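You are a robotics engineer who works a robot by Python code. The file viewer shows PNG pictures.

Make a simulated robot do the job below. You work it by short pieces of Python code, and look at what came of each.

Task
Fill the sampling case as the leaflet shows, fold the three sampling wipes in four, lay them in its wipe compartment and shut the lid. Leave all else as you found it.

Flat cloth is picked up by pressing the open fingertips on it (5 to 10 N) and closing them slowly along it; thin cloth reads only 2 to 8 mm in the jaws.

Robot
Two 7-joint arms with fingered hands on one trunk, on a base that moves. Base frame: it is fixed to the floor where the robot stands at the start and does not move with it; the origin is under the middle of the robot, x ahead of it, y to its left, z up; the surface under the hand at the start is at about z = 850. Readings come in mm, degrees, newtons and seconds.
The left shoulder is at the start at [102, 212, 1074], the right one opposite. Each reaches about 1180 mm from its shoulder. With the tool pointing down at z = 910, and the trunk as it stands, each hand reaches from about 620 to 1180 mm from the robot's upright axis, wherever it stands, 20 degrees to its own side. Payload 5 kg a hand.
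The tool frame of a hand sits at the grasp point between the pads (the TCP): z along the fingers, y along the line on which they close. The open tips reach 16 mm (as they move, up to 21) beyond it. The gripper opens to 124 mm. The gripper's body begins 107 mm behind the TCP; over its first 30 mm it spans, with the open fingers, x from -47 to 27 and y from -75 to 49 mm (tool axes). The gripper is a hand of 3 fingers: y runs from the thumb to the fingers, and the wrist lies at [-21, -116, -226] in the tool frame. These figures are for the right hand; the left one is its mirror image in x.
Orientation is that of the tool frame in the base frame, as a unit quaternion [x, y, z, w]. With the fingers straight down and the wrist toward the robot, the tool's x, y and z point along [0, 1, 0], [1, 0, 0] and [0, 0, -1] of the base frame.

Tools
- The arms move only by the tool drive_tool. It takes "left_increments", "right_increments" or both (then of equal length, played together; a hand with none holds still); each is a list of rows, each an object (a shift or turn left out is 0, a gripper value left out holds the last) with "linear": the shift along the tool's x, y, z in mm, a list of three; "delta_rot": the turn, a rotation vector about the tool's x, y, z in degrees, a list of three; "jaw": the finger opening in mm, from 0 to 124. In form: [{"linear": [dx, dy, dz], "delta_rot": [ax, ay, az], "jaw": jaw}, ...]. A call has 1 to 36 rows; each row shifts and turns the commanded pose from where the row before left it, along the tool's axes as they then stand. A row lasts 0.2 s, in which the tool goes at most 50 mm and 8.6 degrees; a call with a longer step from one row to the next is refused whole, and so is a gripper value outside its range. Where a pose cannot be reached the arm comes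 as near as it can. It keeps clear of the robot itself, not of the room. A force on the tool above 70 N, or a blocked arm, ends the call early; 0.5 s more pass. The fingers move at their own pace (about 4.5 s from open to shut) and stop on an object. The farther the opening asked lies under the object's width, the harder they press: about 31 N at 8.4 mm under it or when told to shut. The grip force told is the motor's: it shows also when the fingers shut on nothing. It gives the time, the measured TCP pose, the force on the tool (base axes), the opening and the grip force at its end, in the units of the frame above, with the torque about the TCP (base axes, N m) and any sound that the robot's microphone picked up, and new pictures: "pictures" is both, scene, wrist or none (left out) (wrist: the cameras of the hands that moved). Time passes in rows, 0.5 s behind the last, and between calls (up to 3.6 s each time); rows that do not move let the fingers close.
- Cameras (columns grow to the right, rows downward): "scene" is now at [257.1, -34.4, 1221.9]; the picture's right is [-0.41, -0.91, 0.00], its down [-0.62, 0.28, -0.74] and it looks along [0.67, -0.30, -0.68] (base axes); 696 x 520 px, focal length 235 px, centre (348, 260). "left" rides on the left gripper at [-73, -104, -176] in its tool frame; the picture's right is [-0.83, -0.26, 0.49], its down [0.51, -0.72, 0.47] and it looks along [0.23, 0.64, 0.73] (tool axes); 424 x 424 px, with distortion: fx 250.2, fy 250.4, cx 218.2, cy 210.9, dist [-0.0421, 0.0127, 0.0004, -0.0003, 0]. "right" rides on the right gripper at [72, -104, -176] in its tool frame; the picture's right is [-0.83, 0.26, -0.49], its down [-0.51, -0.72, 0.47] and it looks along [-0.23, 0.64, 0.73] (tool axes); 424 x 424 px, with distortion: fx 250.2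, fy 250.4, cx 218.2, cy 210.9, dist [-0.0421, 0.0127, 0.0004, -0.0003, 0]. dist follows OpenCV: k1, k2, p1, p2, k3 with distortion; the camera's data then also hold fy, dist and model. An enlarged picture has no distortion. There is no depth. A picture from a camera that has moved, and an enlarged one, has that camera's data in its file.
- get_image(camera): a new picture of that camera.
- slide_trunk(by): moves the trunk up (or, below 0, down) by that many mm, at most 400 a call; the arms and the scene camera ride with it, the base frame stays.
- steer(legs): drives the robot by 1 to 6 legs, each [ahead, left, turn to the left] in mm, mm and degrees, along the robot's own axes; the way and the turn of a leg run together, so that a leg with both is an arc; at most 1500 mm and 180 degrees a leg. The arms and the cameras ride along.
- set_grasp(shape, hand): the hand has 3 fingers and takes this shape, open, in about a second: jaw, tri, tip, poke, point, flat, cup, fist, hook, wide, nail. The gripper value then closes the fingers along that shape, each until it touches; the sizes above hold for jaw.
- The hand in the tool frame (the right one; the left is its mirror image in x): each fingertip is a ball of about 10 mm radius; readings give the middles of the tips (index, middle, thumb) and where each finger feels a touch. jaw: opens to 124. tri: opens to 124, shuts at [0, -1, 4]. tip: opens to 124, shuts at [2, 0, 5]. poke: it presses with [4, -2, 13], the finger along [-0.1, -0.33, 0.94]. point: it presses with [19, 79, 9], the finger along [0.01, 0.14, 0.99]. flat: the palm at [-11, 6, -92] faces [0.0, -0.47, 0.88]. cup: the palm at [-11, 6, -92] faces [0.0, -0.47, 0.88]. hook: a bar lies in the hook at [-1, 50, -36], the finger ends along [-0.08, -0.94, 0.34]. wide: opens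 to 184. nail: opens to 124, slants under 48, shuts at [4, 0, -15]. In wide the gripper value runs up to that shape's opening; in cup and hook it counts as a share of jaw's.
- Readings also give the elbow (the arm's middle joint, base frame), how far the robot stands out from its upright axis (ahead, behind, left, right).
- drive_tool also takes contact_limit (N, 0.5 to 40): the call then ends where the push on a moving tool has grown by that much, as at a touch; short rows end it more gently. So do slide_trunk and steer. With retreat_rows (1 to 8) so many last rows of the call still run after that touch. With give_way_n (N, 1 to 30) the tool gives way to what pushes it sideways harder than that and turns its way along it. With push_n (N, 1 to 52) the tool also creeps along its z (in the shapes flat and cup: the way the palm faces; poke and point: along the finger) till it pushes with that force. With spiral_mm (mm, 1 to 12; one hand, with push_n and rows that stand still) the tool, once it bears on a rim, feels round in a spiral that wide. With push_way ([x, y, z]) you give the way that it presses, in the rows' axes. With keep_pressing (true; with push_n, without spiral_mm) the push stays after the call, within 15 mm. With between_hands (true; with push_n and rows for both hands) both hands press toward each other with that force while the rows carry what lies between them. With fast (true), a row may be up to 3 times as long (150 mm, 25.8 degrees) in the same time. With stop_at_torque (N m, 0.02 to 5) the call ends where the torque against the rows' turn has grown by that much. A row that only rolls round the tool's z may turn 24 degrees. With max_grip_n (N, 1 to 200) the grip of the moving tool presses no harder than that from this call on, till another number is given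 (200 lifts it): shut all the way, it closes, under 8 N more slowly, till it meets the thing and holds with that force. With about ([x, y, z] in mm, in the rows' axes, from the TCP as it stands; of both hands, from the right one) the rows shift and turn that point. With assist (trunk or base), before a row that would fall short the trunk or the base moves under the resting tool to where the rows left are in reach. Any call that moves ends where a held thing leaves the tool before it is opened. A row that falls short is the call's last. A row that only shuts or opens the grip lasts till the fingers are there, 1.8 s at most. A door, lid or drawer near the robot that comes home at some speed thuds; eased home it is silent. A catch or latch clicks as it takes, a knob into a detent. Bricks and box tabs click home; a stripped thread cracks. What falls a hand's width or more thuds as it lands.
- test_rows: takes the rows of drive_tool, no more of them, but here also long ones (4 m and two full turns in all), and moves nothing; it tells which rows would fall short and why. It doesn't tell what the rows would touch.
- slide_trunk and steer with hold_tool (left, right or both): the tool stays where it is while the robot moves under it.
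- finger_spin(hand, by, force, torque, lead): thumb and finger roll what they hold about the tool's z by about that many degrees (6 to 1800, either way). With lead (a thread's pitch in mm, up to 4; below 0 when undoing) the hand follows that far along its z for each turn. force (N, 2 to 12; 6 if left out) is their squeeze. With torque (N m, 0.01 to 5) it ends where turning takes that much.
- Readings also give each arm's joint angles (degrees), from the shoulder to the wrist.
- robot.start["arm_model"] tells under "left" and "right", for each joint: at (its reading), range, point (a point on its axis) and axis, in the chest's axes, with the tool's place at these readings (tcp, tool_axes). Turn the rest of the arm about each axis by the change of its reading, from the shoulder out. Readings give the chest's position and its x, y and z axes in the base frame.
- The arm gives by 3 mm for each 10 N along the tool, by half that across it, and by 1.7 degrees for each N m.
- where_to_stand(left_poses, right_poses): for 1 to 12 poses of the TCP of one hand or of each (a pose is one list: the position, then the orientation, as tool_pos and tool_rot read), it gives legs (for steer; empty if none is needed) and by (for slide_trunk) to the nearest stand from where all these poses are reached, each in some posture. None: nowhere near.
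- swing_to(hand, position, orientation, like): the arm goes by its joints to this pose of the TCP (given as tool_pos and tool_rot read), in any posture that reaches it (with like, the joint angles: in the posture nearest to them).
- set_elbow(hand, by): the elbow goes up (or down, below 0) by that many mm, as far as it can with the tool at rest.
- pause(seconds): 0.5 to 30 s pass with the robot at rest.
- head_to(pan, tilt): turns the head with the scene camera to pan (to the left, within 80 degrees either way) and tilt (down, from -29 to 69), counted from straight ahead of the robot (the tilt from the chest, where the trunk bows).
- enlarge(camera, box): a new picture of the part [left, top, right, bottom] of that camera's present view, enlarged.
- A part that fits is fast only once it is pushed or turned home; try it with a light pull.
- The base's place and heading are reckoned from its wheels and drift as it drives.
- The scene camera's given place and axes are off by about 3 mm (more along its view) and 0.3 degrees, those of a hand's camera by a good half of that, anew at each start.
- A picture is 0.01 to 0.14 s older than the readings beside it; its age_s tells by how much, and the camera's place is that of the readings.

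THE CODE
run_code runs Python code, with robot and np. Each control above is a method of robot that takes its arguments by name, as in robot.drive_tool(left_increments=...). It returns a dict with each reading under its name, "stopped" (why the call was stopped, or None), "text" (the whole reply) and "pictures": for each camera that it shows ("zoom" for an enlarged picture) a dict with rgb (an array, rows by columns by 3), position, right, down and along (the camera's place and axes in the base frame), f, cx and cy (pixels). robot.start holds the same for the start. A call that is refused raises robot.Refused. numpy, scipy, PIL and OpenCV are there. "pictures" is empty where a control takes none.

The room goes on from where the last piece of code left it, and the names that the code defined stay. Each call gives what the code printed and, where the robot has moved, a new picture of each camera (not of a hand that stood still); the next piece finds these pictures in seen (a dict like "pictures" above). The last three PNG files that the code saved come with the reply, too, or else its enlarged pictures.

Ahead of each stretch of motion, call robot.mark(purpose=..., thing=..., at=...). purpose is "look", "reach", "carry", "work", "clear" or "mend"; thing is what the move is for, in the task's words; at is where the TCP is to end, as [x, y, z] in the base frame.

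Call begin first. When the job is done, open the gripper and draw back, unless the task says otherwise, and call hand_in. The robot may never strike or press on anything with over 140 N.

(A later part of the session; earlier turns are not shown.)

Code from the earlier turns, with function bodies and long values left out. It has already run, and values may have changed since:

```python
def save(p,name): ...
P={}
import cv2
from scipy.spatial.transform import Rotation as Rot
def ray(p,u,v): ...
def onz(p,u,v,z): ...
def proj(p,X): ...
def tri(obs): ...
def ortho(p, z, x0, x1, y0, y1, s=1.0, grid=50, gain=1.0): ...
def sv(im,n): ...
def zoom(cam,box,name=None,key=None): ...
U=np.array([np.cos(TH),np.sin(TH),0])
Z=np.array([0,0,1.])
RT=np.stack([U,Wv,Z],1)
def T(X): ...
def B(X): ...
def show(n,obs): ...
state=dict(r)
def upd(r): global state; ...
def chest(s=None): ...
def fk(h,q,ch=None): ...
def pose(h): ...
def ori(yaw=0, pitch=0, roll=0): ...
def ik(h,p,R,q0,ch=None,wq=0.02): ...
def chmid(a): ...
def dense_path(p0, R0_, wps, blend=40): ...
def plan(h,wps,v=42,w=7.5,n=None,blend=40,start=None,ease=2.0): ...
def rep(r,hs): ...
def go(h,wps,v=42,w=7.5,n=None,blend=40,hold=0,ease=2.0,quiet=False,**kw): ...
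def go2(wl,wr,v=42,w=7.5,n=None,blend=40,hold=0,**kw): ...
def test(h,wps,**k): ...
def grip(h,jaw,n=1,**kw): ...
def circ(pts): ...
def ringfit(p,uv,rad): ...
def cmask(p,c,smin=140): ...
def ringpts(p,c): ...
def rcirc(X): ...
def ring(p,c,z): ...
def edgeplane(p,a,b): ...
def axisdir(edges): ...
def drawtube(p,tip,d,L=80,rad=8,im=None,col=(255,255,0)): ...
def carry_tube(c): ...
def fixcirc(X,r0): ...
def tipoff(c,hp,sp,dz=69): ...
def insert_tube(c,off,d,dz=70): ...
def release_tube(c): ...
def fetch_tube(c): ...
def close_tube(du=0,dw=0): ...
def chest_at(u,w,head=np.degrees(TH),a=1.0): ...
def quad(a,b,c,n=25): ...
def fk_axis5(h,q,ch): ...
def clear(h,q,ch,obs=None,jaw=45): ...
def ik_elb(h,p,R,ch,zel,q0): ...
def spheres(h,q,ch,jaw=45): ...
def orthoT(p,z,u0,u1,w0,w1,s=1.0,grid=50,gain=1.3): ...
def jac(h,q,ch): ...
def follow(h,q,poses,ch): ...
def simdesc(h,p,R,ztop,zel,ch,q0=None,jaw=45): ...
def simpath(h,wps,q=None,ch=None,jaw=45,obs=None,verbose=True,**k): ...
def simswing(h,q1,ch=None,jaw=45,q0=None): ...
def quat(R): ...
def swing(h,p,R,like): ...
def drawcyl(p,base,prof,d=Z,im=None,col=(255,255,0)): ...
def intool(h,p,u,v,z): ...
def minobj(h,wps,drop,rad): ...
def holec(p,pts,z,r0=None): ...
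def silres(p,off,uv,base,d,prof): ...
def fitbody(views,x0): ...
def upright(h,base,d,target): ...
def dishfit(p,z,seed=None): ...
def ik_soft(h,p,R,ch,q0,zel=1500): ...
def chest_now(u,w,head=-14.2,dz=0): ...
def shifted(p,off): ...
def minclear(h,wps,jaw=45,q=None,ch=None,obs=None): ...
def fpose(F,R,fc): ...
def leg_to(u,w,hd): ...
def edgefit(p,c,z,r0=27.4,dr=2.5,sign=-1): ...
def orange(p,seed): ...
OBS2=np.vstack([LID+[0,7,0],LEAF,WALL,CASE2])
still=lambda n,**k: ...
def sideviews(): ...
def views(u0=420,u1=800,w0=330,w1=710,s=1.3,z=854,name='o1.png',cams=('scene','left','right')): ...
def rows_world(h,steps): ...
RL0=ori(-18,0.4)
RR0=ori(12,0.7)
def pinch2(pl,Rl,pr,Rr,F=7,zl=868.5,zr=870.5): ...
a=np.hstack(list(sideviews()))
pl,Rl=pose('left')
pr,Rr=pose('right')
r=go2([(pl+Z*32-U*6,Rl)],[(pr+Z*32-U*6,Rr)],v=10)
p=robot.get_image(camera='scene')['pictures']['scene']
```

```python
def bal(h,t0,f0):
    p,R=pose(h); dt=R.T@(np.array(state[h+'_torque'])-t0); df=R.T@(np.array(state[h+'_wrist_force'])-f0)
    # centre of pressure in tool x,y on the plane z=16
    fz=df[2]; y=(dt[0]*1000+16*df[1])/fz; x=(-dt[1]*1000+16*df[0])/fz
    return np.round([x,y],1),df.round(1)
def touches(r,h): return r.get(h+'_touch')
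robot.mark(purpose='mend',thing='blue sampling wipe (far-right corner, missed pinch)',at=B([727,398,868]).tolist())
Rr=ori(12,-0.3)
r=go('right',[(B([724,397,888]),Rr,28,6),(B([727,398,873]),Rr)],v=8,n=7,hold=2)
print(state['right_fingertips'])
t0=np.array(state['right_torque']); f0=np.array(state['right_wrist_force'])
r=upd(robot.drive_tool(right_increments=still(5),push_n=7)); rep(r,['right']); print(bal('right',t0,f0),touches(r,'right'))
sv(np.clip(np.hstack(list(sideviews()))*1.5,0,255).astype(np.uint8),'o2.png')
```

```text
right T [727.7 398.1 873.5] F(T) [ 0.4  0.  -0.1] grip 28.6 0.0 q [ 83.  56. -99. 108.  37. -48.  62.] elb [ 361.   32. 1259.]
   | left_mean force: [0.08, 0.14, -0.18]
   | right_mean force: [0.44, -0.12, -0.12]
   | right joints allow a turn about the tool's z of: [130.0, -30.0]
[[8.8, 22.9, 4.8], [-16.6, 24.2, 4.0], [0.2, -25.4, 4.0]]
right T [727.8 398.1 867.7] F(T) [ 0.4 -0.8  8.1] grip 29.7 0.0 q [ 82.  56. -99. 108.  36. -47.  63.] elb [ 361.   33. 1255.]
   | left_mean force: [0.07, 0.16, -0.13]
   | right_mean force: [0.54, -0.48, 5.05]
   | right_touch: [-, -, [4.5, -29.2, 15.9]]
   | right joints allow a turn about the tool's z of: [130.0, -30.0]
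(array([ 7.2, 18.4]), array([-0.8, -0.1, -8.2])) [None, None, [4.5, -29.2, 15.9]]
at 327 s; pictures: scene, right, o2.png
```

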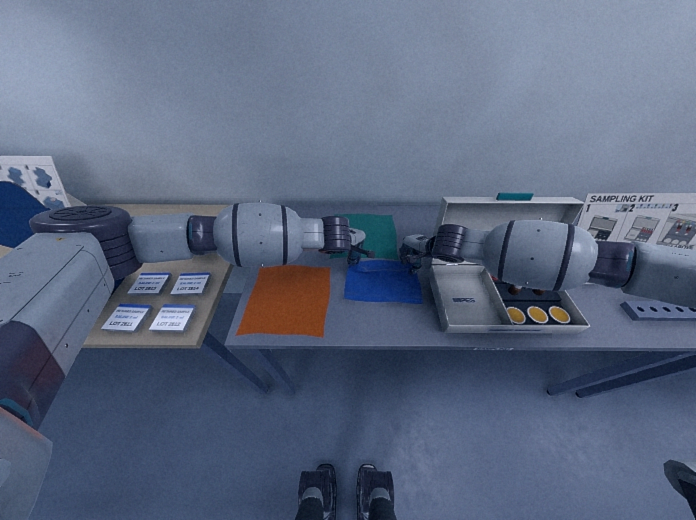

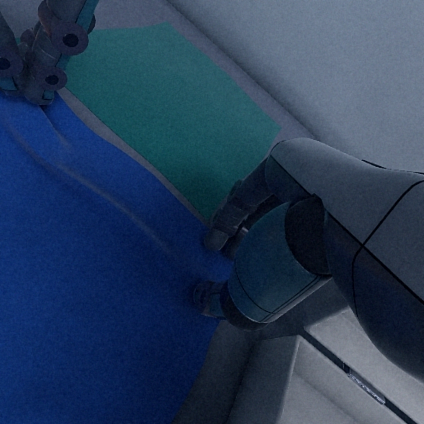

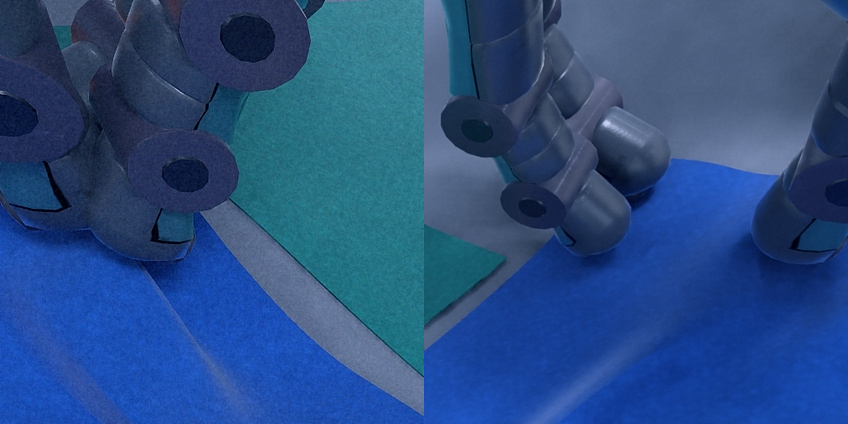

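```python
p,R=pose('right'); print(t0,state['right_torque'],R.T@t0,R.T@np.array(state['right_torque']),f0,state['right_wrist_force'],state['right_fingertips'])
print(np.degrees(Rot.from_matrix(ori(12,0).T@R).as_rotvec()))
pl=robot.get_image(camera='left')['pictures']['left']; uv=proj(pl,p-Z*12); print(uv)
zoom('left',[uv[0]-36,uv[1]-36,uv[0]+36,uv[1]+36],'o1.png')
pr=robot.get_image(camera='right')['pictures']['right']; uv=proj(pr,p-Z*12); print(uv)
z=zoom('right',[uv[0]-60,uv[1]-60,uv[0]+60,uv[1]+60]); sv(np.clip(z['rgb']*2.2,0,255).astype(np.uint8),'o2.png')
```

```text
[0.  0.1 0. ] [0.07, -0.1, 0.01] [ 0.1  0.  -0. ] [-0.1  0.1 -0. ] [ 0.4 -0.1 -0.1] [0.2, -0.9, 8.1] [[7.9, 23.0, 5.5], [-16.6, 24.2, 4.0], [0.2, -25.4, 4.0]]
[-0.2  0.   0.2]
[380.1 128.8]
[214.3 266.5]
at 327 s; pictures: o1.png, o2.png
```

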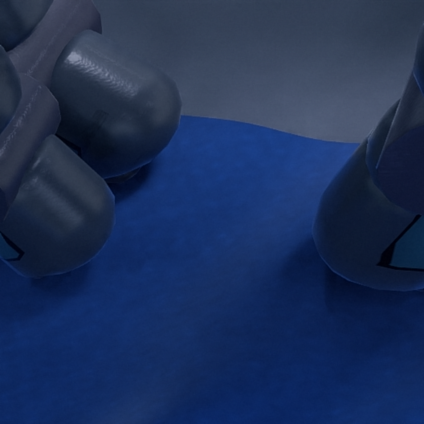

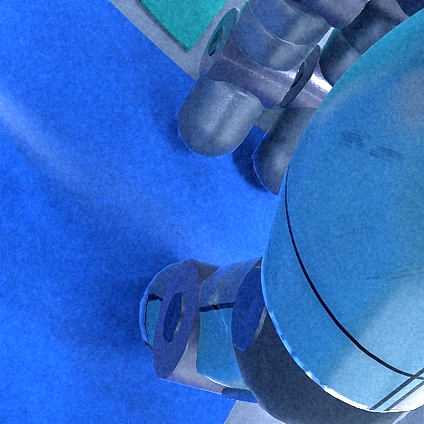

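```python
r=upd(robot.drive_tool(right_increments=[{'delta_rot':[0.7,0,0]}]+still(3),push_n=7)); rep(r,['right']); print(bal('right',t0,f0),touches(r,'right'),state['right_torque'],state['right_fingertips'])
p,R=pose('right');print(np.degrees(Rot.from_matrix(ori(12,0).T@R).as_rotvec()), T(R[:,2]*100), T(R[:,1]*100))
```

```text
right T [728.2 398.5 868.1] F(T) [ 0.2 -0.3  7.2] grip 29.3 0.0 q [ 83.  56. -99. 108.  37. -47.  62.] elb [ 363.   34. 1256.]
   | left_mean force: [0.12, 0.15, -0.14]
   | right_mean force: [0.42, -0.44, 6.96]
   | right joints allow a turn about the tool's z of: [130.0, -30.0]
(array([ 8.1, 19.7]), array([-0.2, -0.4, -7.3])) None [0.08, -0.09, 0.02] [[7.9, 23.0, 5.5], [-16.6, 24.2, 4.0], [0.2, -25.4, 4.0]]
[ 0.6 -0.1  0.2] [  -0.9   -0.4 -100. ] [97.9 20.5 -1. ]
at 328 s; pictures: scene
```

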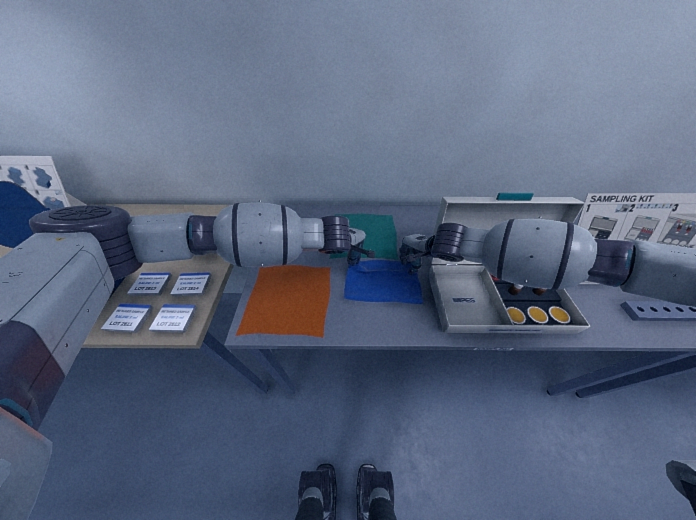

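```python
r=upd(robot.drive_tool(right_increments=[{'delta_rot':[-1.4,0,0]}]+still(3),push_n=7)); rep(r,['right']); print(bal('right',t0,f0),touches(r,'right'),state['right_torque'],state['right_fingertips'])
p,R=pose('right');print(np.degrees(Rot.from_matrix(ori(12,0).T@R).as_rotvec()))
```

```text
right T [727.3 398.9 866.8] F(T) [0.5 0.  6.8] grip 25.1 3.2 q [ 82.  56. -99. 108.  36. -47.  63.] elb [ 360.   33. 1254.]
   | left_mean force: [0.0, 0.11, -0.13]
   | right_mean force: [-0.02, -0.64, 6.6]
   | right_touch: [-, -, [4.4, -21.1, 15.3]]
   | right joints allow a turn about the tool's z of: [130.0, -30.0]
(array([ 7. , -6.4]), array([-0. ,  0.1, -6.9])) [None, None, [4.4, -21.1, 15.3]] [0.08, 0.09, 0.05] [[7.8, 20.1, 3.8], [-15.9, 22.2, 3.7], [0.7, -17.4, 2.1]]
[-0.2 -0.1  0.2]
at 330 s; pictures: scene, right
```

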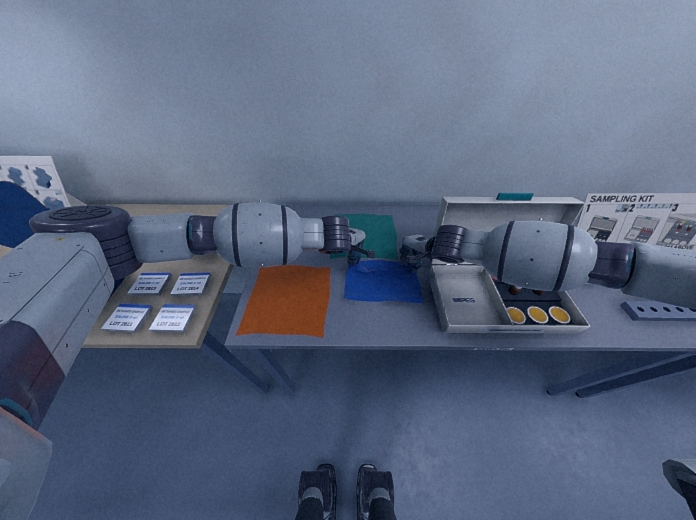

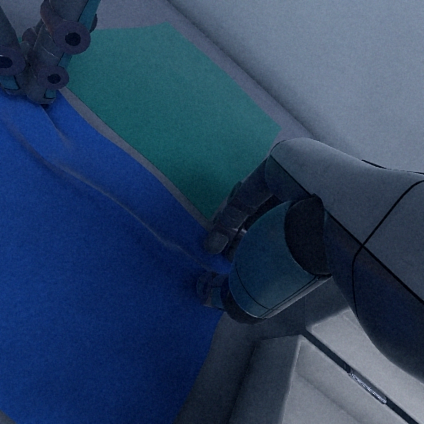

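```python
r=upd(robot.drive_tool(right_increments=[{'jaw':0.0}]+still(3),push_n=7,max_grip_n=25)); rep(r,['right']); print(bal('right',t0,f0),touches(r,'right'),state['right_fingertips'])
r=go('right',[(B([724,399,897]),ori(12,0.3))],v=10)
print(state['right_fingertips'])
views(520,860,330,690,1.5)
sv(np.clip(np.hstack(list(sideviews()))*1.5,0,255).astype(np.uint8),'o2.png')
```

```text
right T [727.8 398.1 866. ] F(T) [ 0.7 -1.   7.7] grip 6.4 25.0 q [ 82.  56. -99. 108.  35. -47.  63.] elb [ 360.   33. 1253.]
   | left_mean force: [-0.06, 0.1, 0.12]
   | right_mean force: [0.16, -0.42, 7.96]
   | right joints allow a turn about the tool's z of: [130.0, -30.0]
(array([10.2, 12.3]), array([-1. ,  0.1, -7.8])) None [[9.0, 10.0, 3.4], [-16.0, 7.5, 3.2], [-1.8, 0.3, -1.5]]
STOPPED: stopped in row 5 (right hand): the held thing left the tool; the commanded pose is now the measured one
right T [723.9 398.2 888.1] F(T) [ 0.2  0.5 -0.2] grip 0.2 0.1 q [ 83.  57. -98. 110.  37. -49.  62.] elb [ 355.   26. 1262.]
   | right joints allow a turn about the tool's z of: [130.0, -30.0]
   | stopped in row 5 (right hand): the held thing left the tool; the commanded pose is now the measured one
[[9.2, 10.8, 4.6], [-14.6, 8.8, 3.5], [-1.3, -3.2, 0.9]]
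at 333 s; pictures: scene, right, o1.png, o2.png
```

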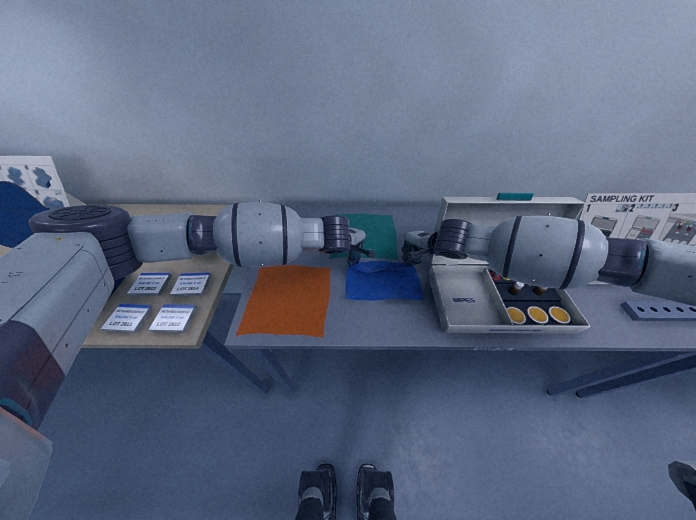

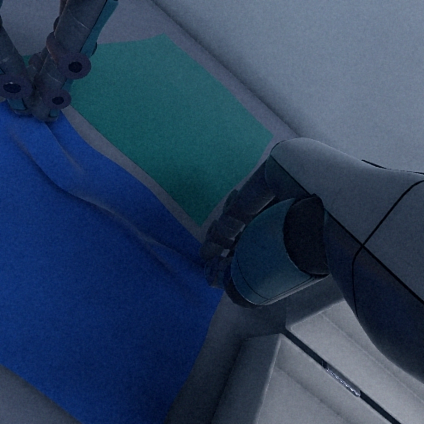

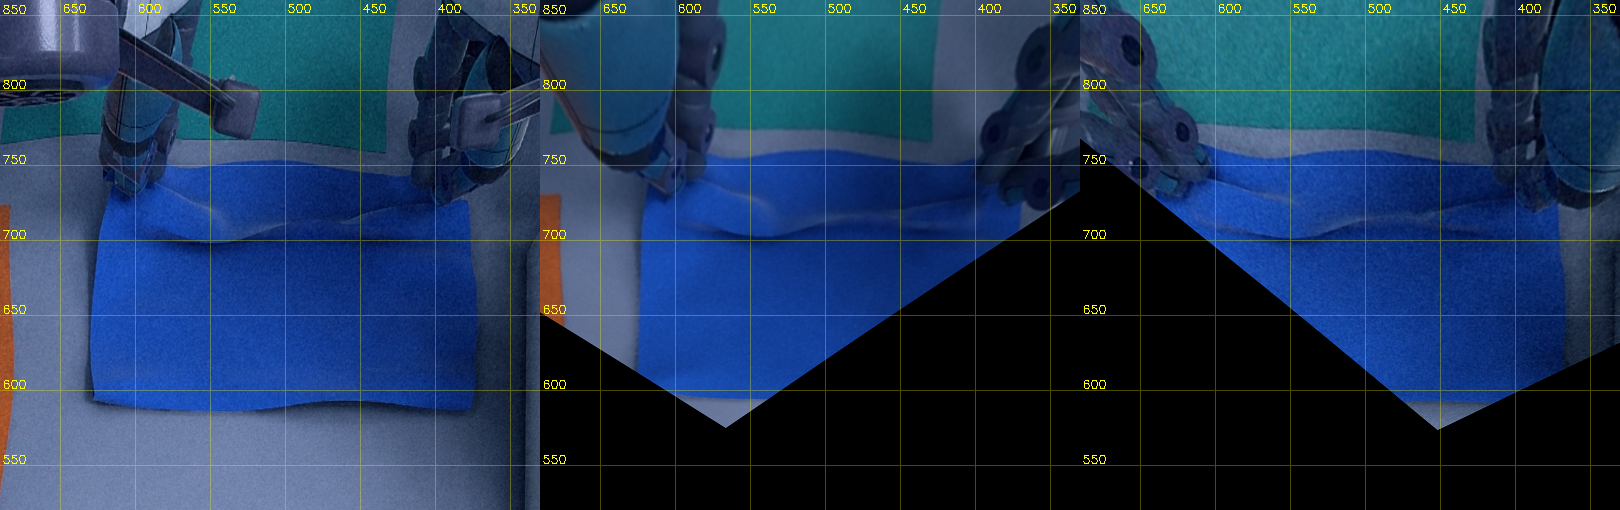

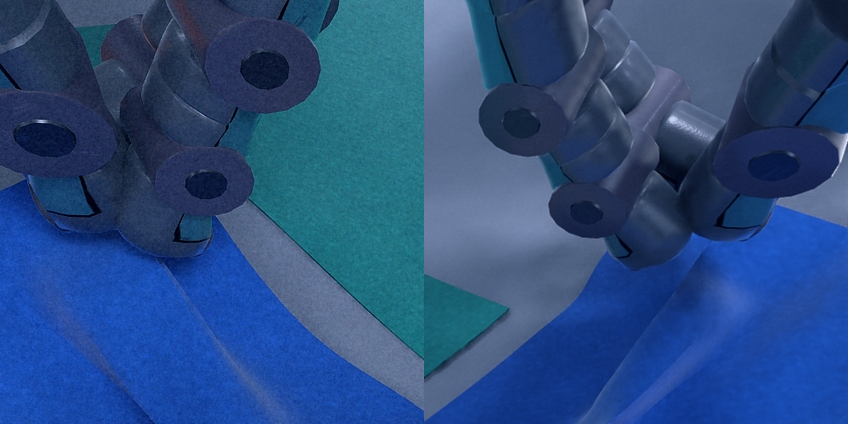

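```python
r=grip('right',0,1,max_grip_n=25)
p,R=pose('right')
pl=robot.get_image(camera='left')['pictures']['left']; uv=proj(pl,p-Z*20)
a=zoom('left',[uv[0]-40,uv[1]-40,uv[0]+40,uv[1]+40],key='a')
pr=robot.get_image(camera='right')['pictures']['right']; uv=proj(pr,p-Z*20)
b=zoom('right',[uv[0]-55,uv[1]-55,uv[0]+55,uv[1]+55],key='b')
ps=robot.get_image(camera='scene')['pictures']['scene']; uv=proj(ps,p-Z*20)
c=zoom('scene',[uv[0]-58,uv[1]-43,uv[0]+58,uv[1]+43],key='c')
sv(np.clip(np.hstack([a['rgb'],b['rgb']])*2.0,0,255).astype(np.uint8),'o1.png'); sv(np.clip(c['rgb']*1.6,0,255).astype(np.uint8),'o2.png')
```

```text
right T [723.9 398.2 888.4] F(T) [0.1 0.3 0. ] grip 0.0 3.4 q [ 83.  57. -98. 110.  37. -49.  62.] elb [ 355.   26. 1262.]
   | left_mean force: [-0.07, 0.07, 0.03]
   | right_mean force: [0.18, 0.28, 0.02]
   | right joints allow a turn about the tool's z of: [130.0, -30.0]
tips [[10.2, 8.4, 5.1], [-16.0, 5.3, 4.4], [0.2, -6.2, 2.8]]
at 334 s; pictures: scene, o1.png, o2.png
```

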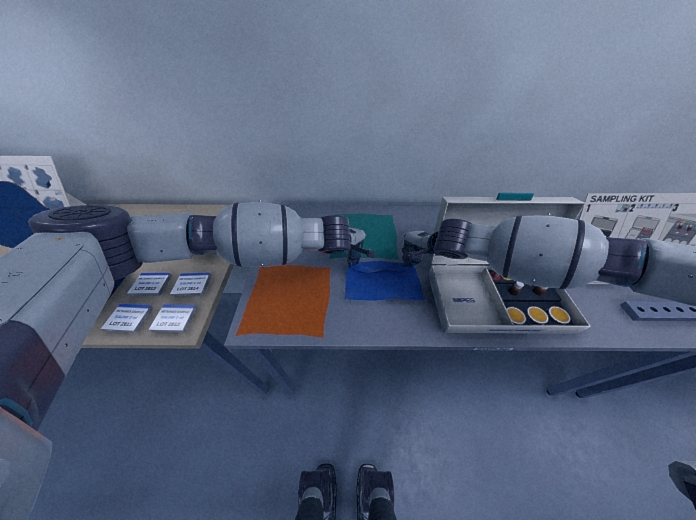

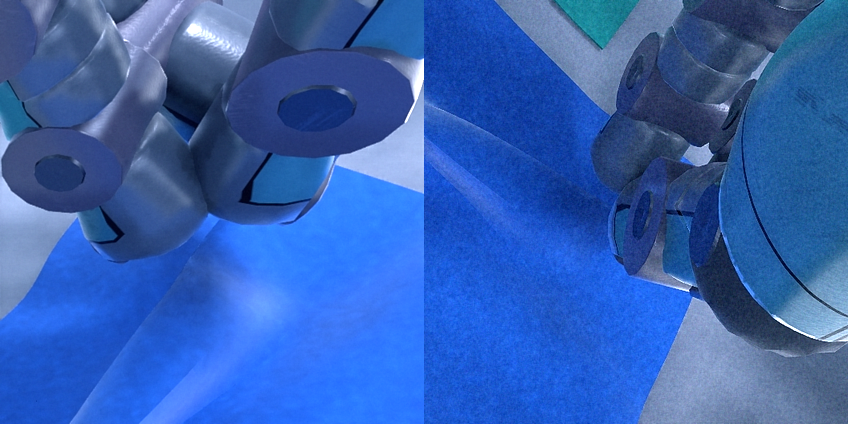

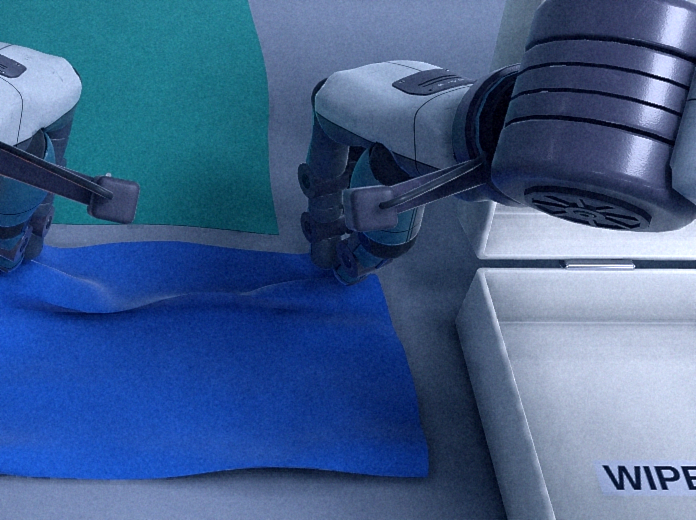

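```python
robot.mark(purpose='mend',thing='blue sampling wipe (far-right corner, missed pinch)',at=B([711,399,868]).tolist())
Rr=ori(12,0.5)
r=go('right',[(B([714,399,886]),Rr,44,5),(B([711,399,874]),Rr)],v=6,n=6,hold=2)
print(state['right_fingertips'])
t0=np.array(state['right_torque']); f0=np.array(state['right_wrist_force'])
r=upd(robot.drive_tool(right_increments=still(5),push_n=7)); rep(r,['right']); print(bal('right',t0,f0),touches(r,'right'),state['right_fingertips'])
sv(np.clip(np.hstack(list(sideviews()))*1.5,0,255).astype(np.uint8),'o2.png')
```

```text
right T [711.4 399.5 873.9] F(T) [ 0.5 -0.1  0.2] grip 45.3 0.0 q [ 81.  58. -98. 111.  35. -49.  64.] elb [ 350.   25. 1254.]
   | left_mean force: [-0.04, 0.06, 0.05]
   | right_mean force: [0.5, -0.23, 0.09]
   | right joints allow a turn about the tool's z of: [130.0, -30.0]
[[8.5, 32.0, 5.5], [-15.8, 32.1, 4.9], [-0.2, -33.1, 3.4]]
right T [711.3 400.  868.1] F(T) [ 0.  -0.9 10.8] grip 42.0 0.0 q [ 80.  57. -98. 110.  34. -48.  64.] elb [ 350.   26. 1250.]
   | left_mean force: [-0.02, 0.07, -0.01]
   | right_mean force: [0.12, -0.64, 4.91]
   | right_touch: [-, -, [3.7, -37.7, 16.1]]
   | right joints allow a turn about the tool's z of: [130.0, -30.0]
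(array([ 2.7, -8.6]), array([ -0.7,  -0.6, -10.6])) [None, None, [3.7, -37.7, 16.1]] [[7.7, 31.7, 5.2], [-15.8, 32.1, 4.9], [-0.6, -32.5, 4.1]]
at 337 s; pictures: scene, right, o2.png
```

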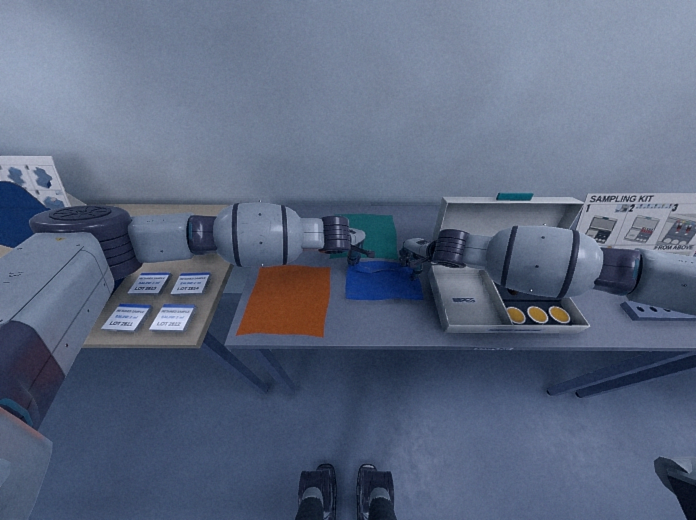

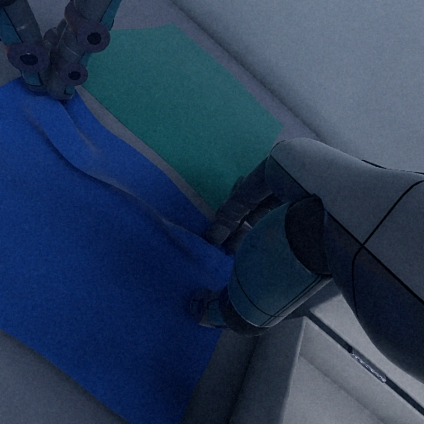

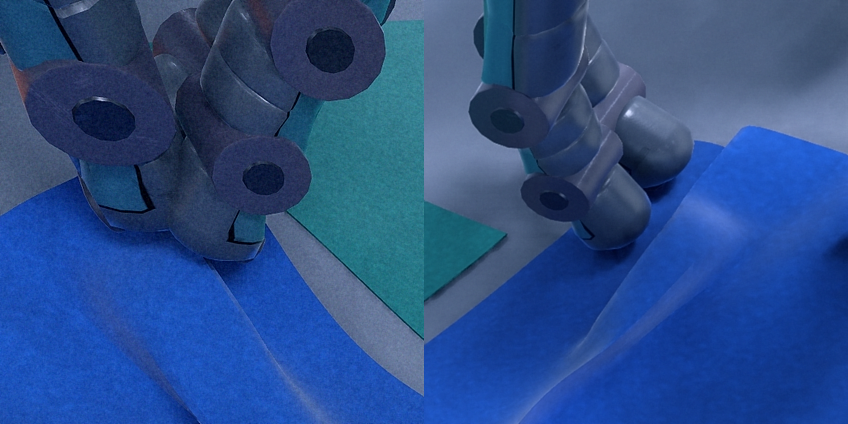

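```python
r=upd(robot.drive_tool(right_increments=[{'jaw':0.0}]+still(3),push_n=6,max_grip_n=25)); rep(r,['right']); print(bal('right',t0,f0),touches(r,'right'),state['right_fingertips'])
r=go('right',[(B([709,399,899]),ori(12,0.5))],v=10)
print(state['right_fingertips'])
views(520,860,330,690,1.5)
sv(np.clip(np.hstack(list(sideviews()))*1.5,0,255).astype(np.uint8),'o2.png')
```

```text
right T [711.5 399.6 868.1] F(T) [ 1.1 -0.   6.1] grip 0.0 24.7 q [ 80.  58. -97. 111.  34. -48.  64.] elb [ 349.   26. 1250.]
   | left_mean force: [0.04, -0.17, 0.02]
   | right_mean force: [0.12, 0.21, 5.58]
   | right_touch: [-, -, [3.8, -17.4, 15.5]]
   | right joints allow a turn about the tool's z of: [130.0, -30.0]
(array([-6.2,  7. ]), array([-0.1,  0.7, -5.9])) [None, None, [3.8, -17.4, 15.5]] [[10.2, 3.3, 5.5], [-15.7, 2.0, 4.9], [0.5, -12.3, 3.9]]
right T [709.  398.9 895.8] F(T) [ 0.3  0.5 -0.1] grip 0.0 24.8 q [ 82.  59. -96. 113.  36. -50.  62.] elb [ 343.   19. 1261.]
   | right joints allow a turn about the tool's z of: [120.0, -30.0]
[[10.2, 3.3, 5.5], [-15.7, 2.0, 4.9], [0.5, -12.3, 3.9]]
at 342 s; pictures: scene, right, o1.png, o2.png
```

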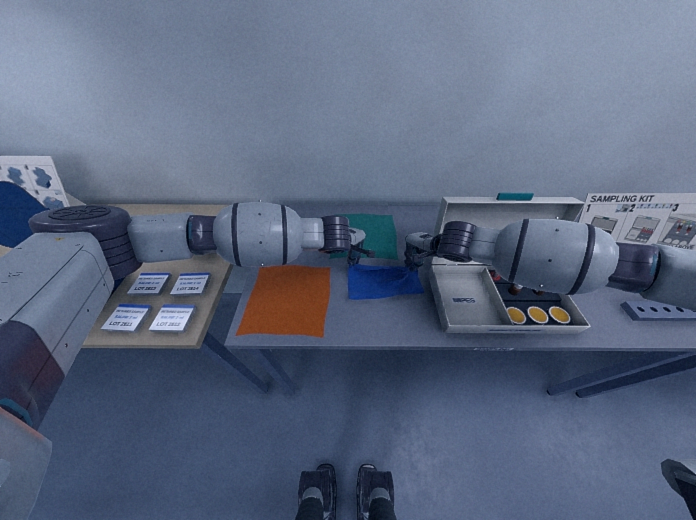

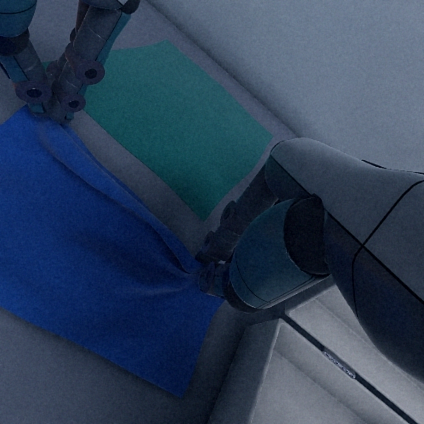

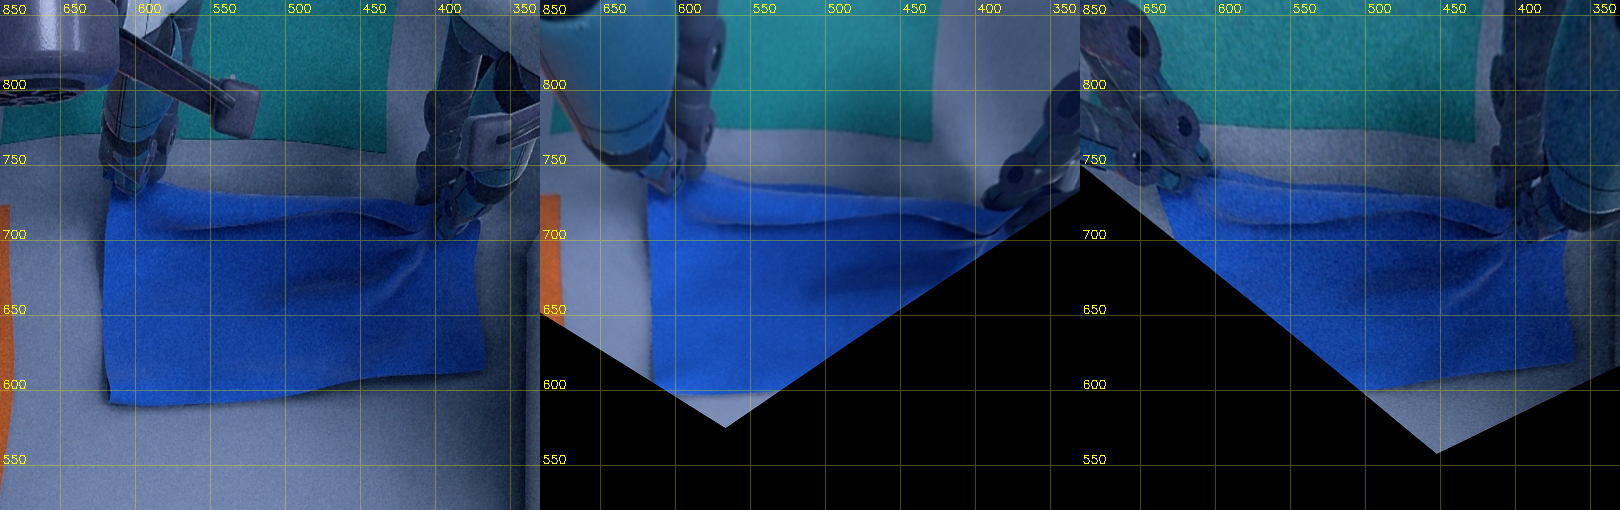

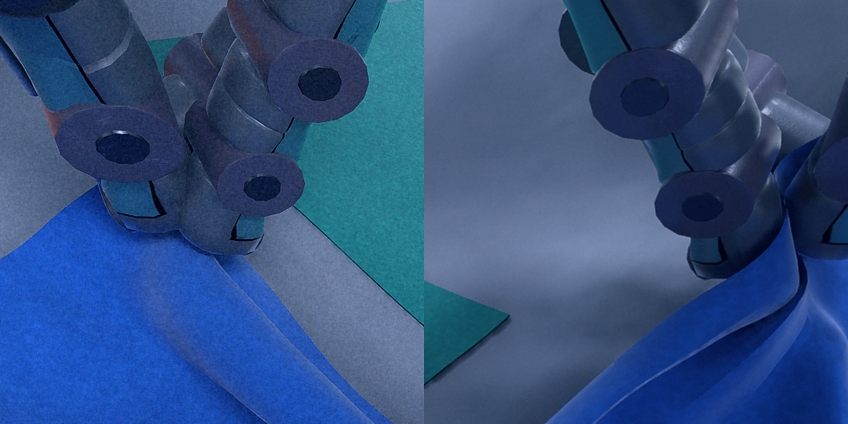

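```python
Rl=ori(-18,0.4); Rr=ori(12,0.5)
wl=[(B([668,598,960]),Rl,None,50),(B([632,599,1058]),Rl)]
wr=[(B([660,399,945]),Rr,None,50),(B([628,399,1026]),Rr)]
c=minclear('right',wr,jaw=5,obs=OBS2)
if c>15:
    robot.mark(purpose='work',thing='blue sampling wipe (first fold)',at=B([630,499,1042]).tolist())
    go2(wl,wr,v=24,hold=2)
    ps=robot.get_image(camera='scene')['pictures']['scene']; uv=proj(ps,B([640,500,950]))
    z=zoom('scene',[uv[0]-80,uv[1]-60,uv[0]+80,uv[1]+60],key='h'); sv(np.clip(z['rgb']*1.6,0,255).astype(np.uint8),'o2.png')
    views(520,860,330,690,1.5)
```

```text
min clear ('knuck', 23) at [707. 399. 900.] end q [ 90.  68. -93. 131.  45. -61.  62.]
left T [ 632.5  598.6 1058. ] F(T) [-0.2 -0.  -0.2] grip 0.0 24.9 q [ 94.  38. -92. 126.  45. -77.  76.] elb [ 486. 1096. 1304.]
right T [ 628.4  399.4 1025.5] F(T) [0.6 0.4 0. ] grip 0.0 24.8 q [ 90.  68. -93. 131.  45. -61.  62.] elb [ 291.  -20. 1315.]
   | left_mean force: [-0.27, -0.08, -0.04]
   | right_mean force: [0.46, 0.04, 0.02]
   | left joints allow a turn about the tool's z of: [240.0, -100.0]
   | right joints allow a turn about the tool's z of: [110.0, -220.0]
at 345 s; pictures: scene, right, left, o2.png, o1.png
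```

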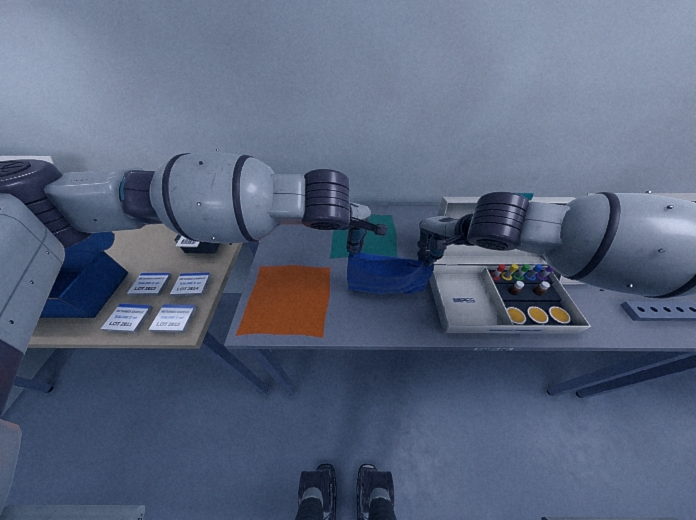

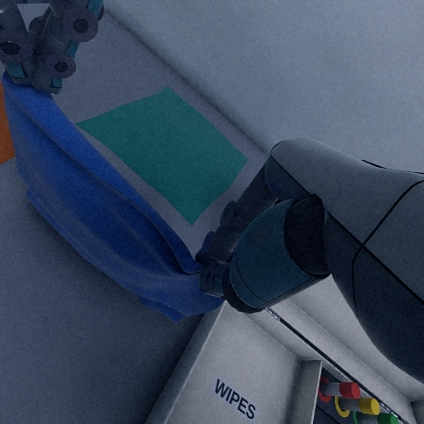

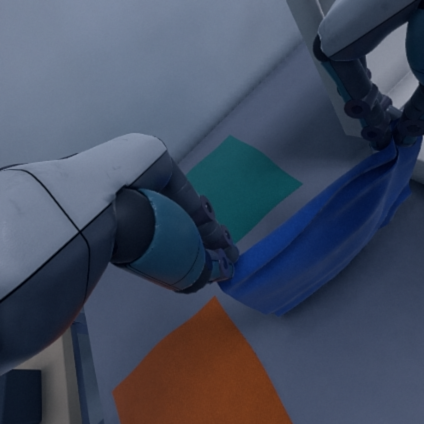

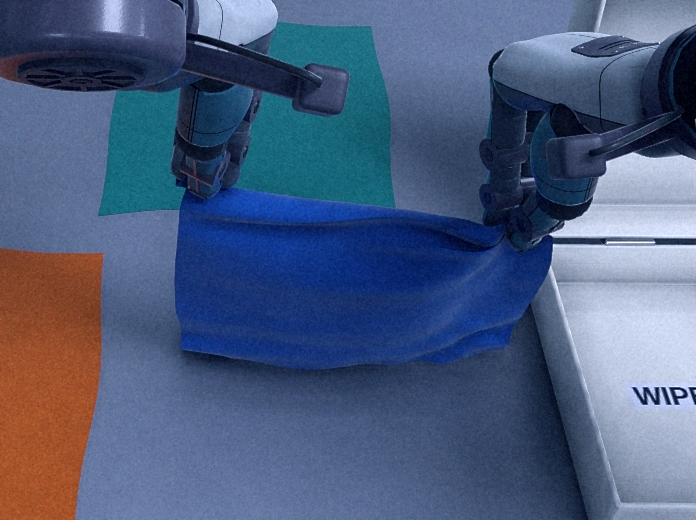

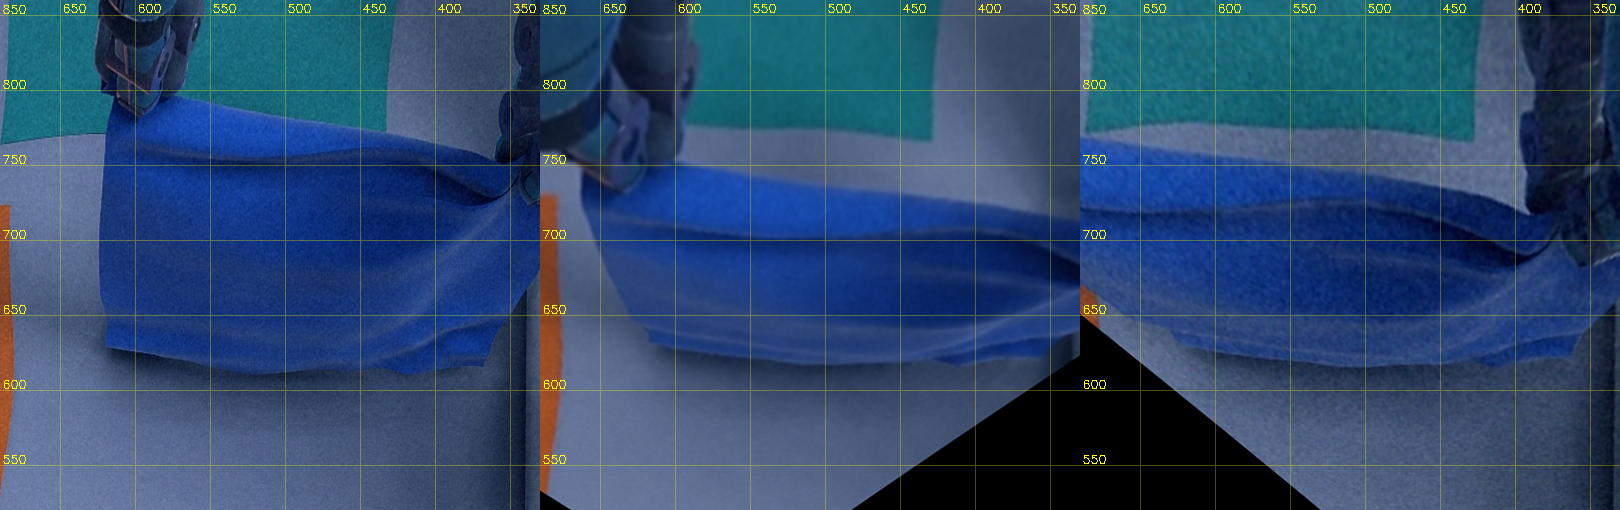

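```python
ims=[]
for c in ('left','right'):
    p=robot.get_image(camera=c)['pictures'][c]
    row=[]
    for pt in (B([635,610,865]),B([630,400,865])):
        uv=proj(p,pt); x=np.clip(uv[0],45,379); y=np.clip(uv[1],45,379)
        row.append(zoom(c,[x-45,y-45,x+45,y+45],key=c+str(len(row)))['rgb'])
    ims.append(np.hstack(row))
sv(np.clip(np.vstack(ims)*2.0,0,255).astype(np.uint8),'o1.png')
```

```text
at 345 s; pictures: o1.png
```

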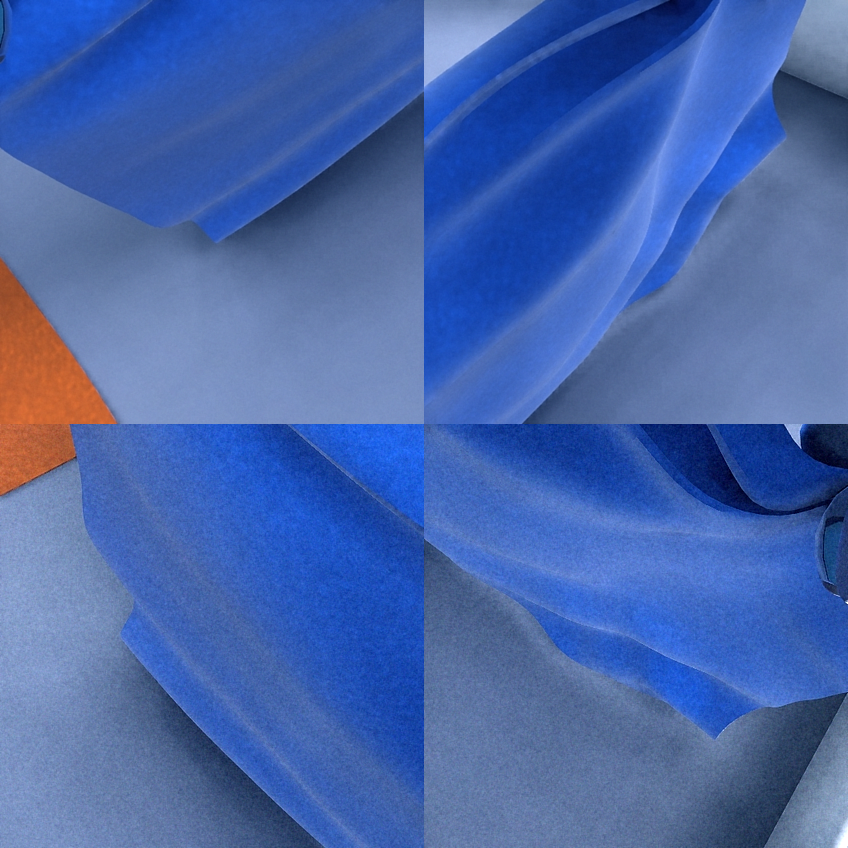

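```python
def tri(obs):
    A=np.zeros((3,3)); b=np.zeros(3); rays=[]
    for p,(x,y) in obs:
        d=p['along']+p['right']*(x-p['cx'])/p['f']+p['down']*(y-p['cy'])/p['f']; d=d/np.linalg.norm(d)
        M=np.eye(3)-np.outer(d,d); A+=M; b+=M@p['position']; rays.append((p['position'],M))
    X=np.linalg.solve(A,b); return T(X).round(0),[round(float(np.linalg.norm(M@(X-o))),1) for o,M in rays]
print(tri([(P['left0'],(217,242)),(P['right0'],(121,211)),(P['h'],(181,350))]))
print(tri([(P['left0'],(160,228)),(P['right0'],(88,116))]))
print(tri([(P['left1'],(361,139)),(P['right1'],(293,314)),(P['h'],(507,346))]))
print(tri([(P['left1'],(347,88)),(P['right1'],(345,283))]))
```

```text
(array([628., 619., 859.]), [3.5, 2.9, 3.0])
(array([623., 617., 917.]), [1.3, 1.3])
(array([617., 370., 876.]), [2.1, 2.4, 4.4])
(array([626., 364., 892.]), [0.4, 0.4])
at 345 s; pictures: none, as the robot has not moved
```

```python
wl=[(B([598,599,1038]),Rl,None,20),(B([536,600,974]),Rl)]
wr=[(B([592,400,1003]),Rr,None,20),(B([518,401,930]),Rr)]
c=minclear('right',wr,jaw=5,obs=OBS2); minclear('left',wl,jaw=5,obs=OBS2)
if c>15:
    go2(wl,wr,v=16,hold=2)
    ps=robot.get_image(camera='scene')['pictures']['scene']; uv=proj(ps,B([580,500,900]))
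    z=zoom('scene',[uv[0]-80,uv[1]-60,uv[0]+80,uv[1]+60],key='h'); sv(np.clip(z['rgb']*1.6,0,255).astype(np.uint8),'o2.png')
    views(450,790,330,690,1.5)
```

```text
min clear ('tips', 48) at [518. 401. 930.] end q [ 78.  73. -99. 140.  23. -60.  74.]
min clear ('tips', 250) at [536. 600. 974.] end q [ 86.  37. -99. 135.  30. -82.  86.]
left T [536.1 600.3 973. ] F(T) [ 0.  -0.4 -0.1] grip 0.0 25.1 q [ 86.  37. -99. 135.  30. -82.  86.] elb [ 472. 1096. 1242.]
right T [517.8 400.2 930.4] F(T) [ 0.7  0.5 -0.1] grip 0.0 24.6 q [ 78.  73. -99. 140.  23. -60.  74.] elb [ 242.  -35. 1282.]
   | left_mean force: [-0.07, -0.28, 0.04]
   | right_mean force: [0.66, 0.25, -0.1]
   | left joints allow a turn about the tool's z of: [250.0, -80.0]
   | right joints allow a turn about the tool's z of: [100.0, -250.0]
at 348 s; pictures: scene, right, left, o2.png, o1.png
```

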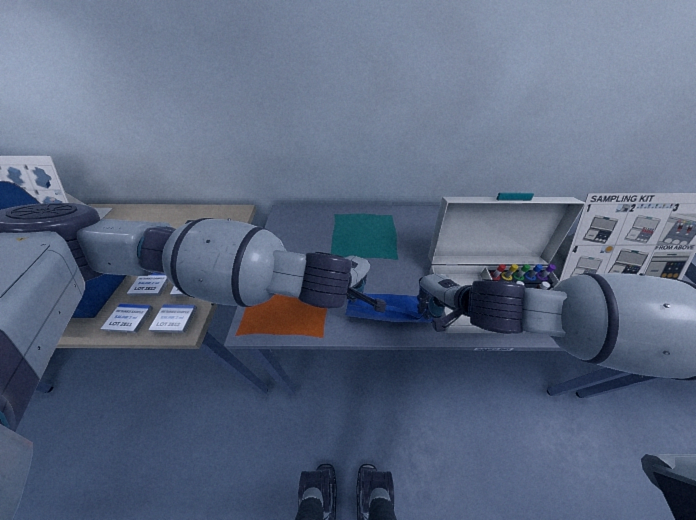

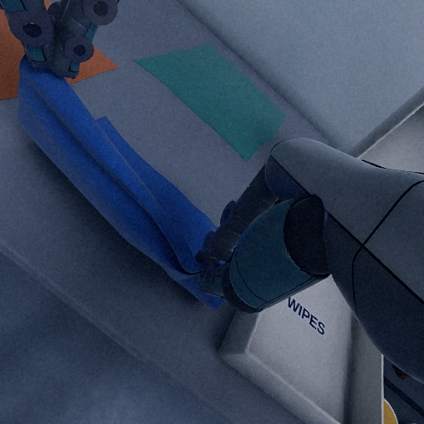

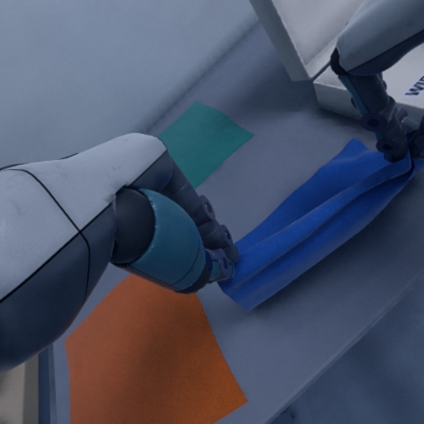

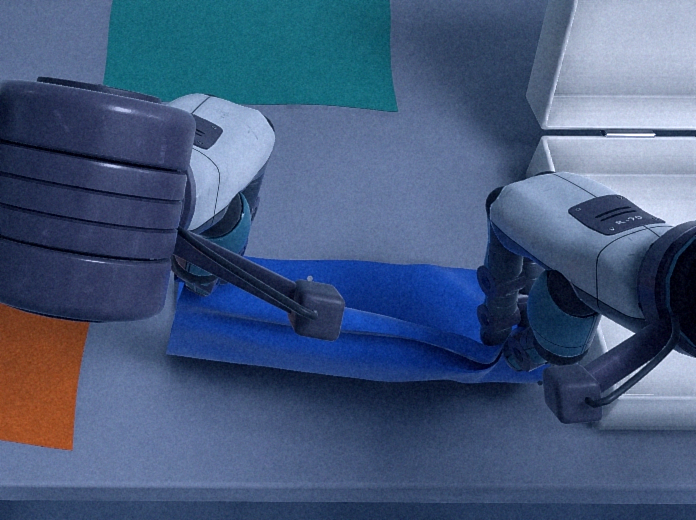

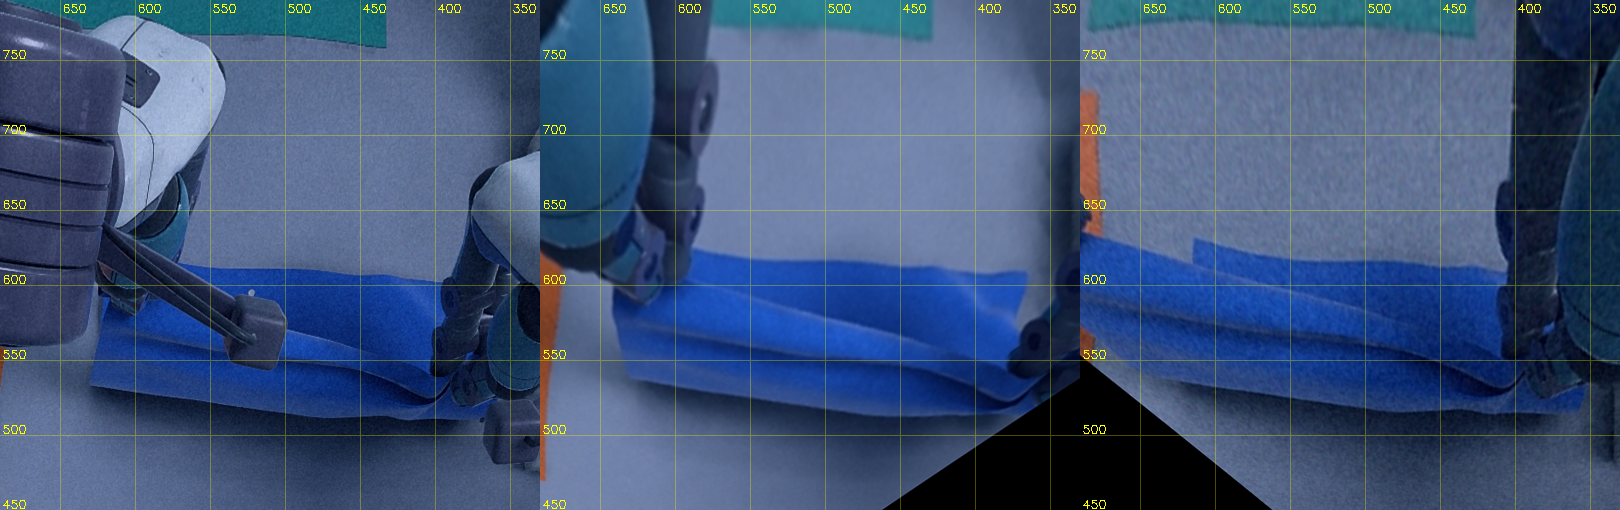

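```python
def sideT(p,w,u0,u1,z0,z1,s=2.5,grid=25,gain=1.9):
    H=int((z1-z0)*s); W=int((u1-u0)*s)
    zs=z1-(np.arange(H)+.5)/s; us=u0+(np.arange(W)+.5)/s
    ZZ,UU=np.meshgrid(zs,us,indexing='ij'); X=np.stack([UU,np.full((H,W),w),ZZ],-1)@RT.T
    uv=proj(p,X).astype(np.float32)
    im=cv2.remap(p['rgb'],uv[...,0]-.5,uv[...,1]-.5,cv2.INTER_CUBIC); im=np.clip(im.astype(float)*gain,0,255).astype(np.uint8).copy(); ov=im.copy()
    for x in np.arange(np.ceil(z0/grid)*grid,z1,grid):
        r=int((z1-x)*s); cv2.line(ov,(0,r),(W,r),(255,255,0),1)
        for I in (im,ov): cv2.putText(I,str(int(x)),(2,r-2),0,0.4,(255,255,0),1)
    for y in np.arange(np.ceil(u0/grid)*grid,u1,grid):
        c=int((y-u0)*s); cv2.line(ov,(c,0),(c,H),(255,255,0),1)
        for I in (im,ov): cv2.putText(I,str(int(y)),(c+2,12),0,0.4,(255,255,0),1)
    return cv2.addWeighted(im,0.75,ov,0.25,0)
def zoomon(c,pts,m=4):
    p=robot.get_image(camera=c)['pictures'][c]; uv=proj(p,np.array(pts)); lo=uv.min(0)-m; hi=uv.max(0)+m
    Hh,Ww=p['rgb'].shape[:2]; ce=(lo+hi)/2; hs=max((hi-lo)[0],(hi-lo)[1]*Ww/Hh)/2; hs=min(hs,Ww/2); vs=hs*Hh/Ww
    ce=np.array([np.clip(ce[0],hs,Ww-hs),np.clip(ce[1],vs,Hh-vs)])
    return zoom(c,[ce[0]-hs,ce[1]-vs,ce[0]+hs,ce[1]+vs])
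def profiles(wl_,wr_,u0,u1,z0,z1,s=3.0,name='o1.png'):
    ims=[]
    for c,w in (('right',wl_),('left',wr_)):
        p=zoomon(c,[B([a,w,b]) for a in (u0,u1) for b in (z0,z1)]); P['p'+c]=p; ims.append(sideT(p,w,u0,u1,z0,z1,s))
    sv(np.hstack(ims),name)
profiles(617,368,480,660,835,1000,3.6)
sv(np.clip(np.hstack([P['pright']['rgb'],P['pleft']['rgb']])*2.0,0,255).astype(np.uint8),'o2.png')
```

```text
at 348 s; pictures: o1.png, o2.png
```

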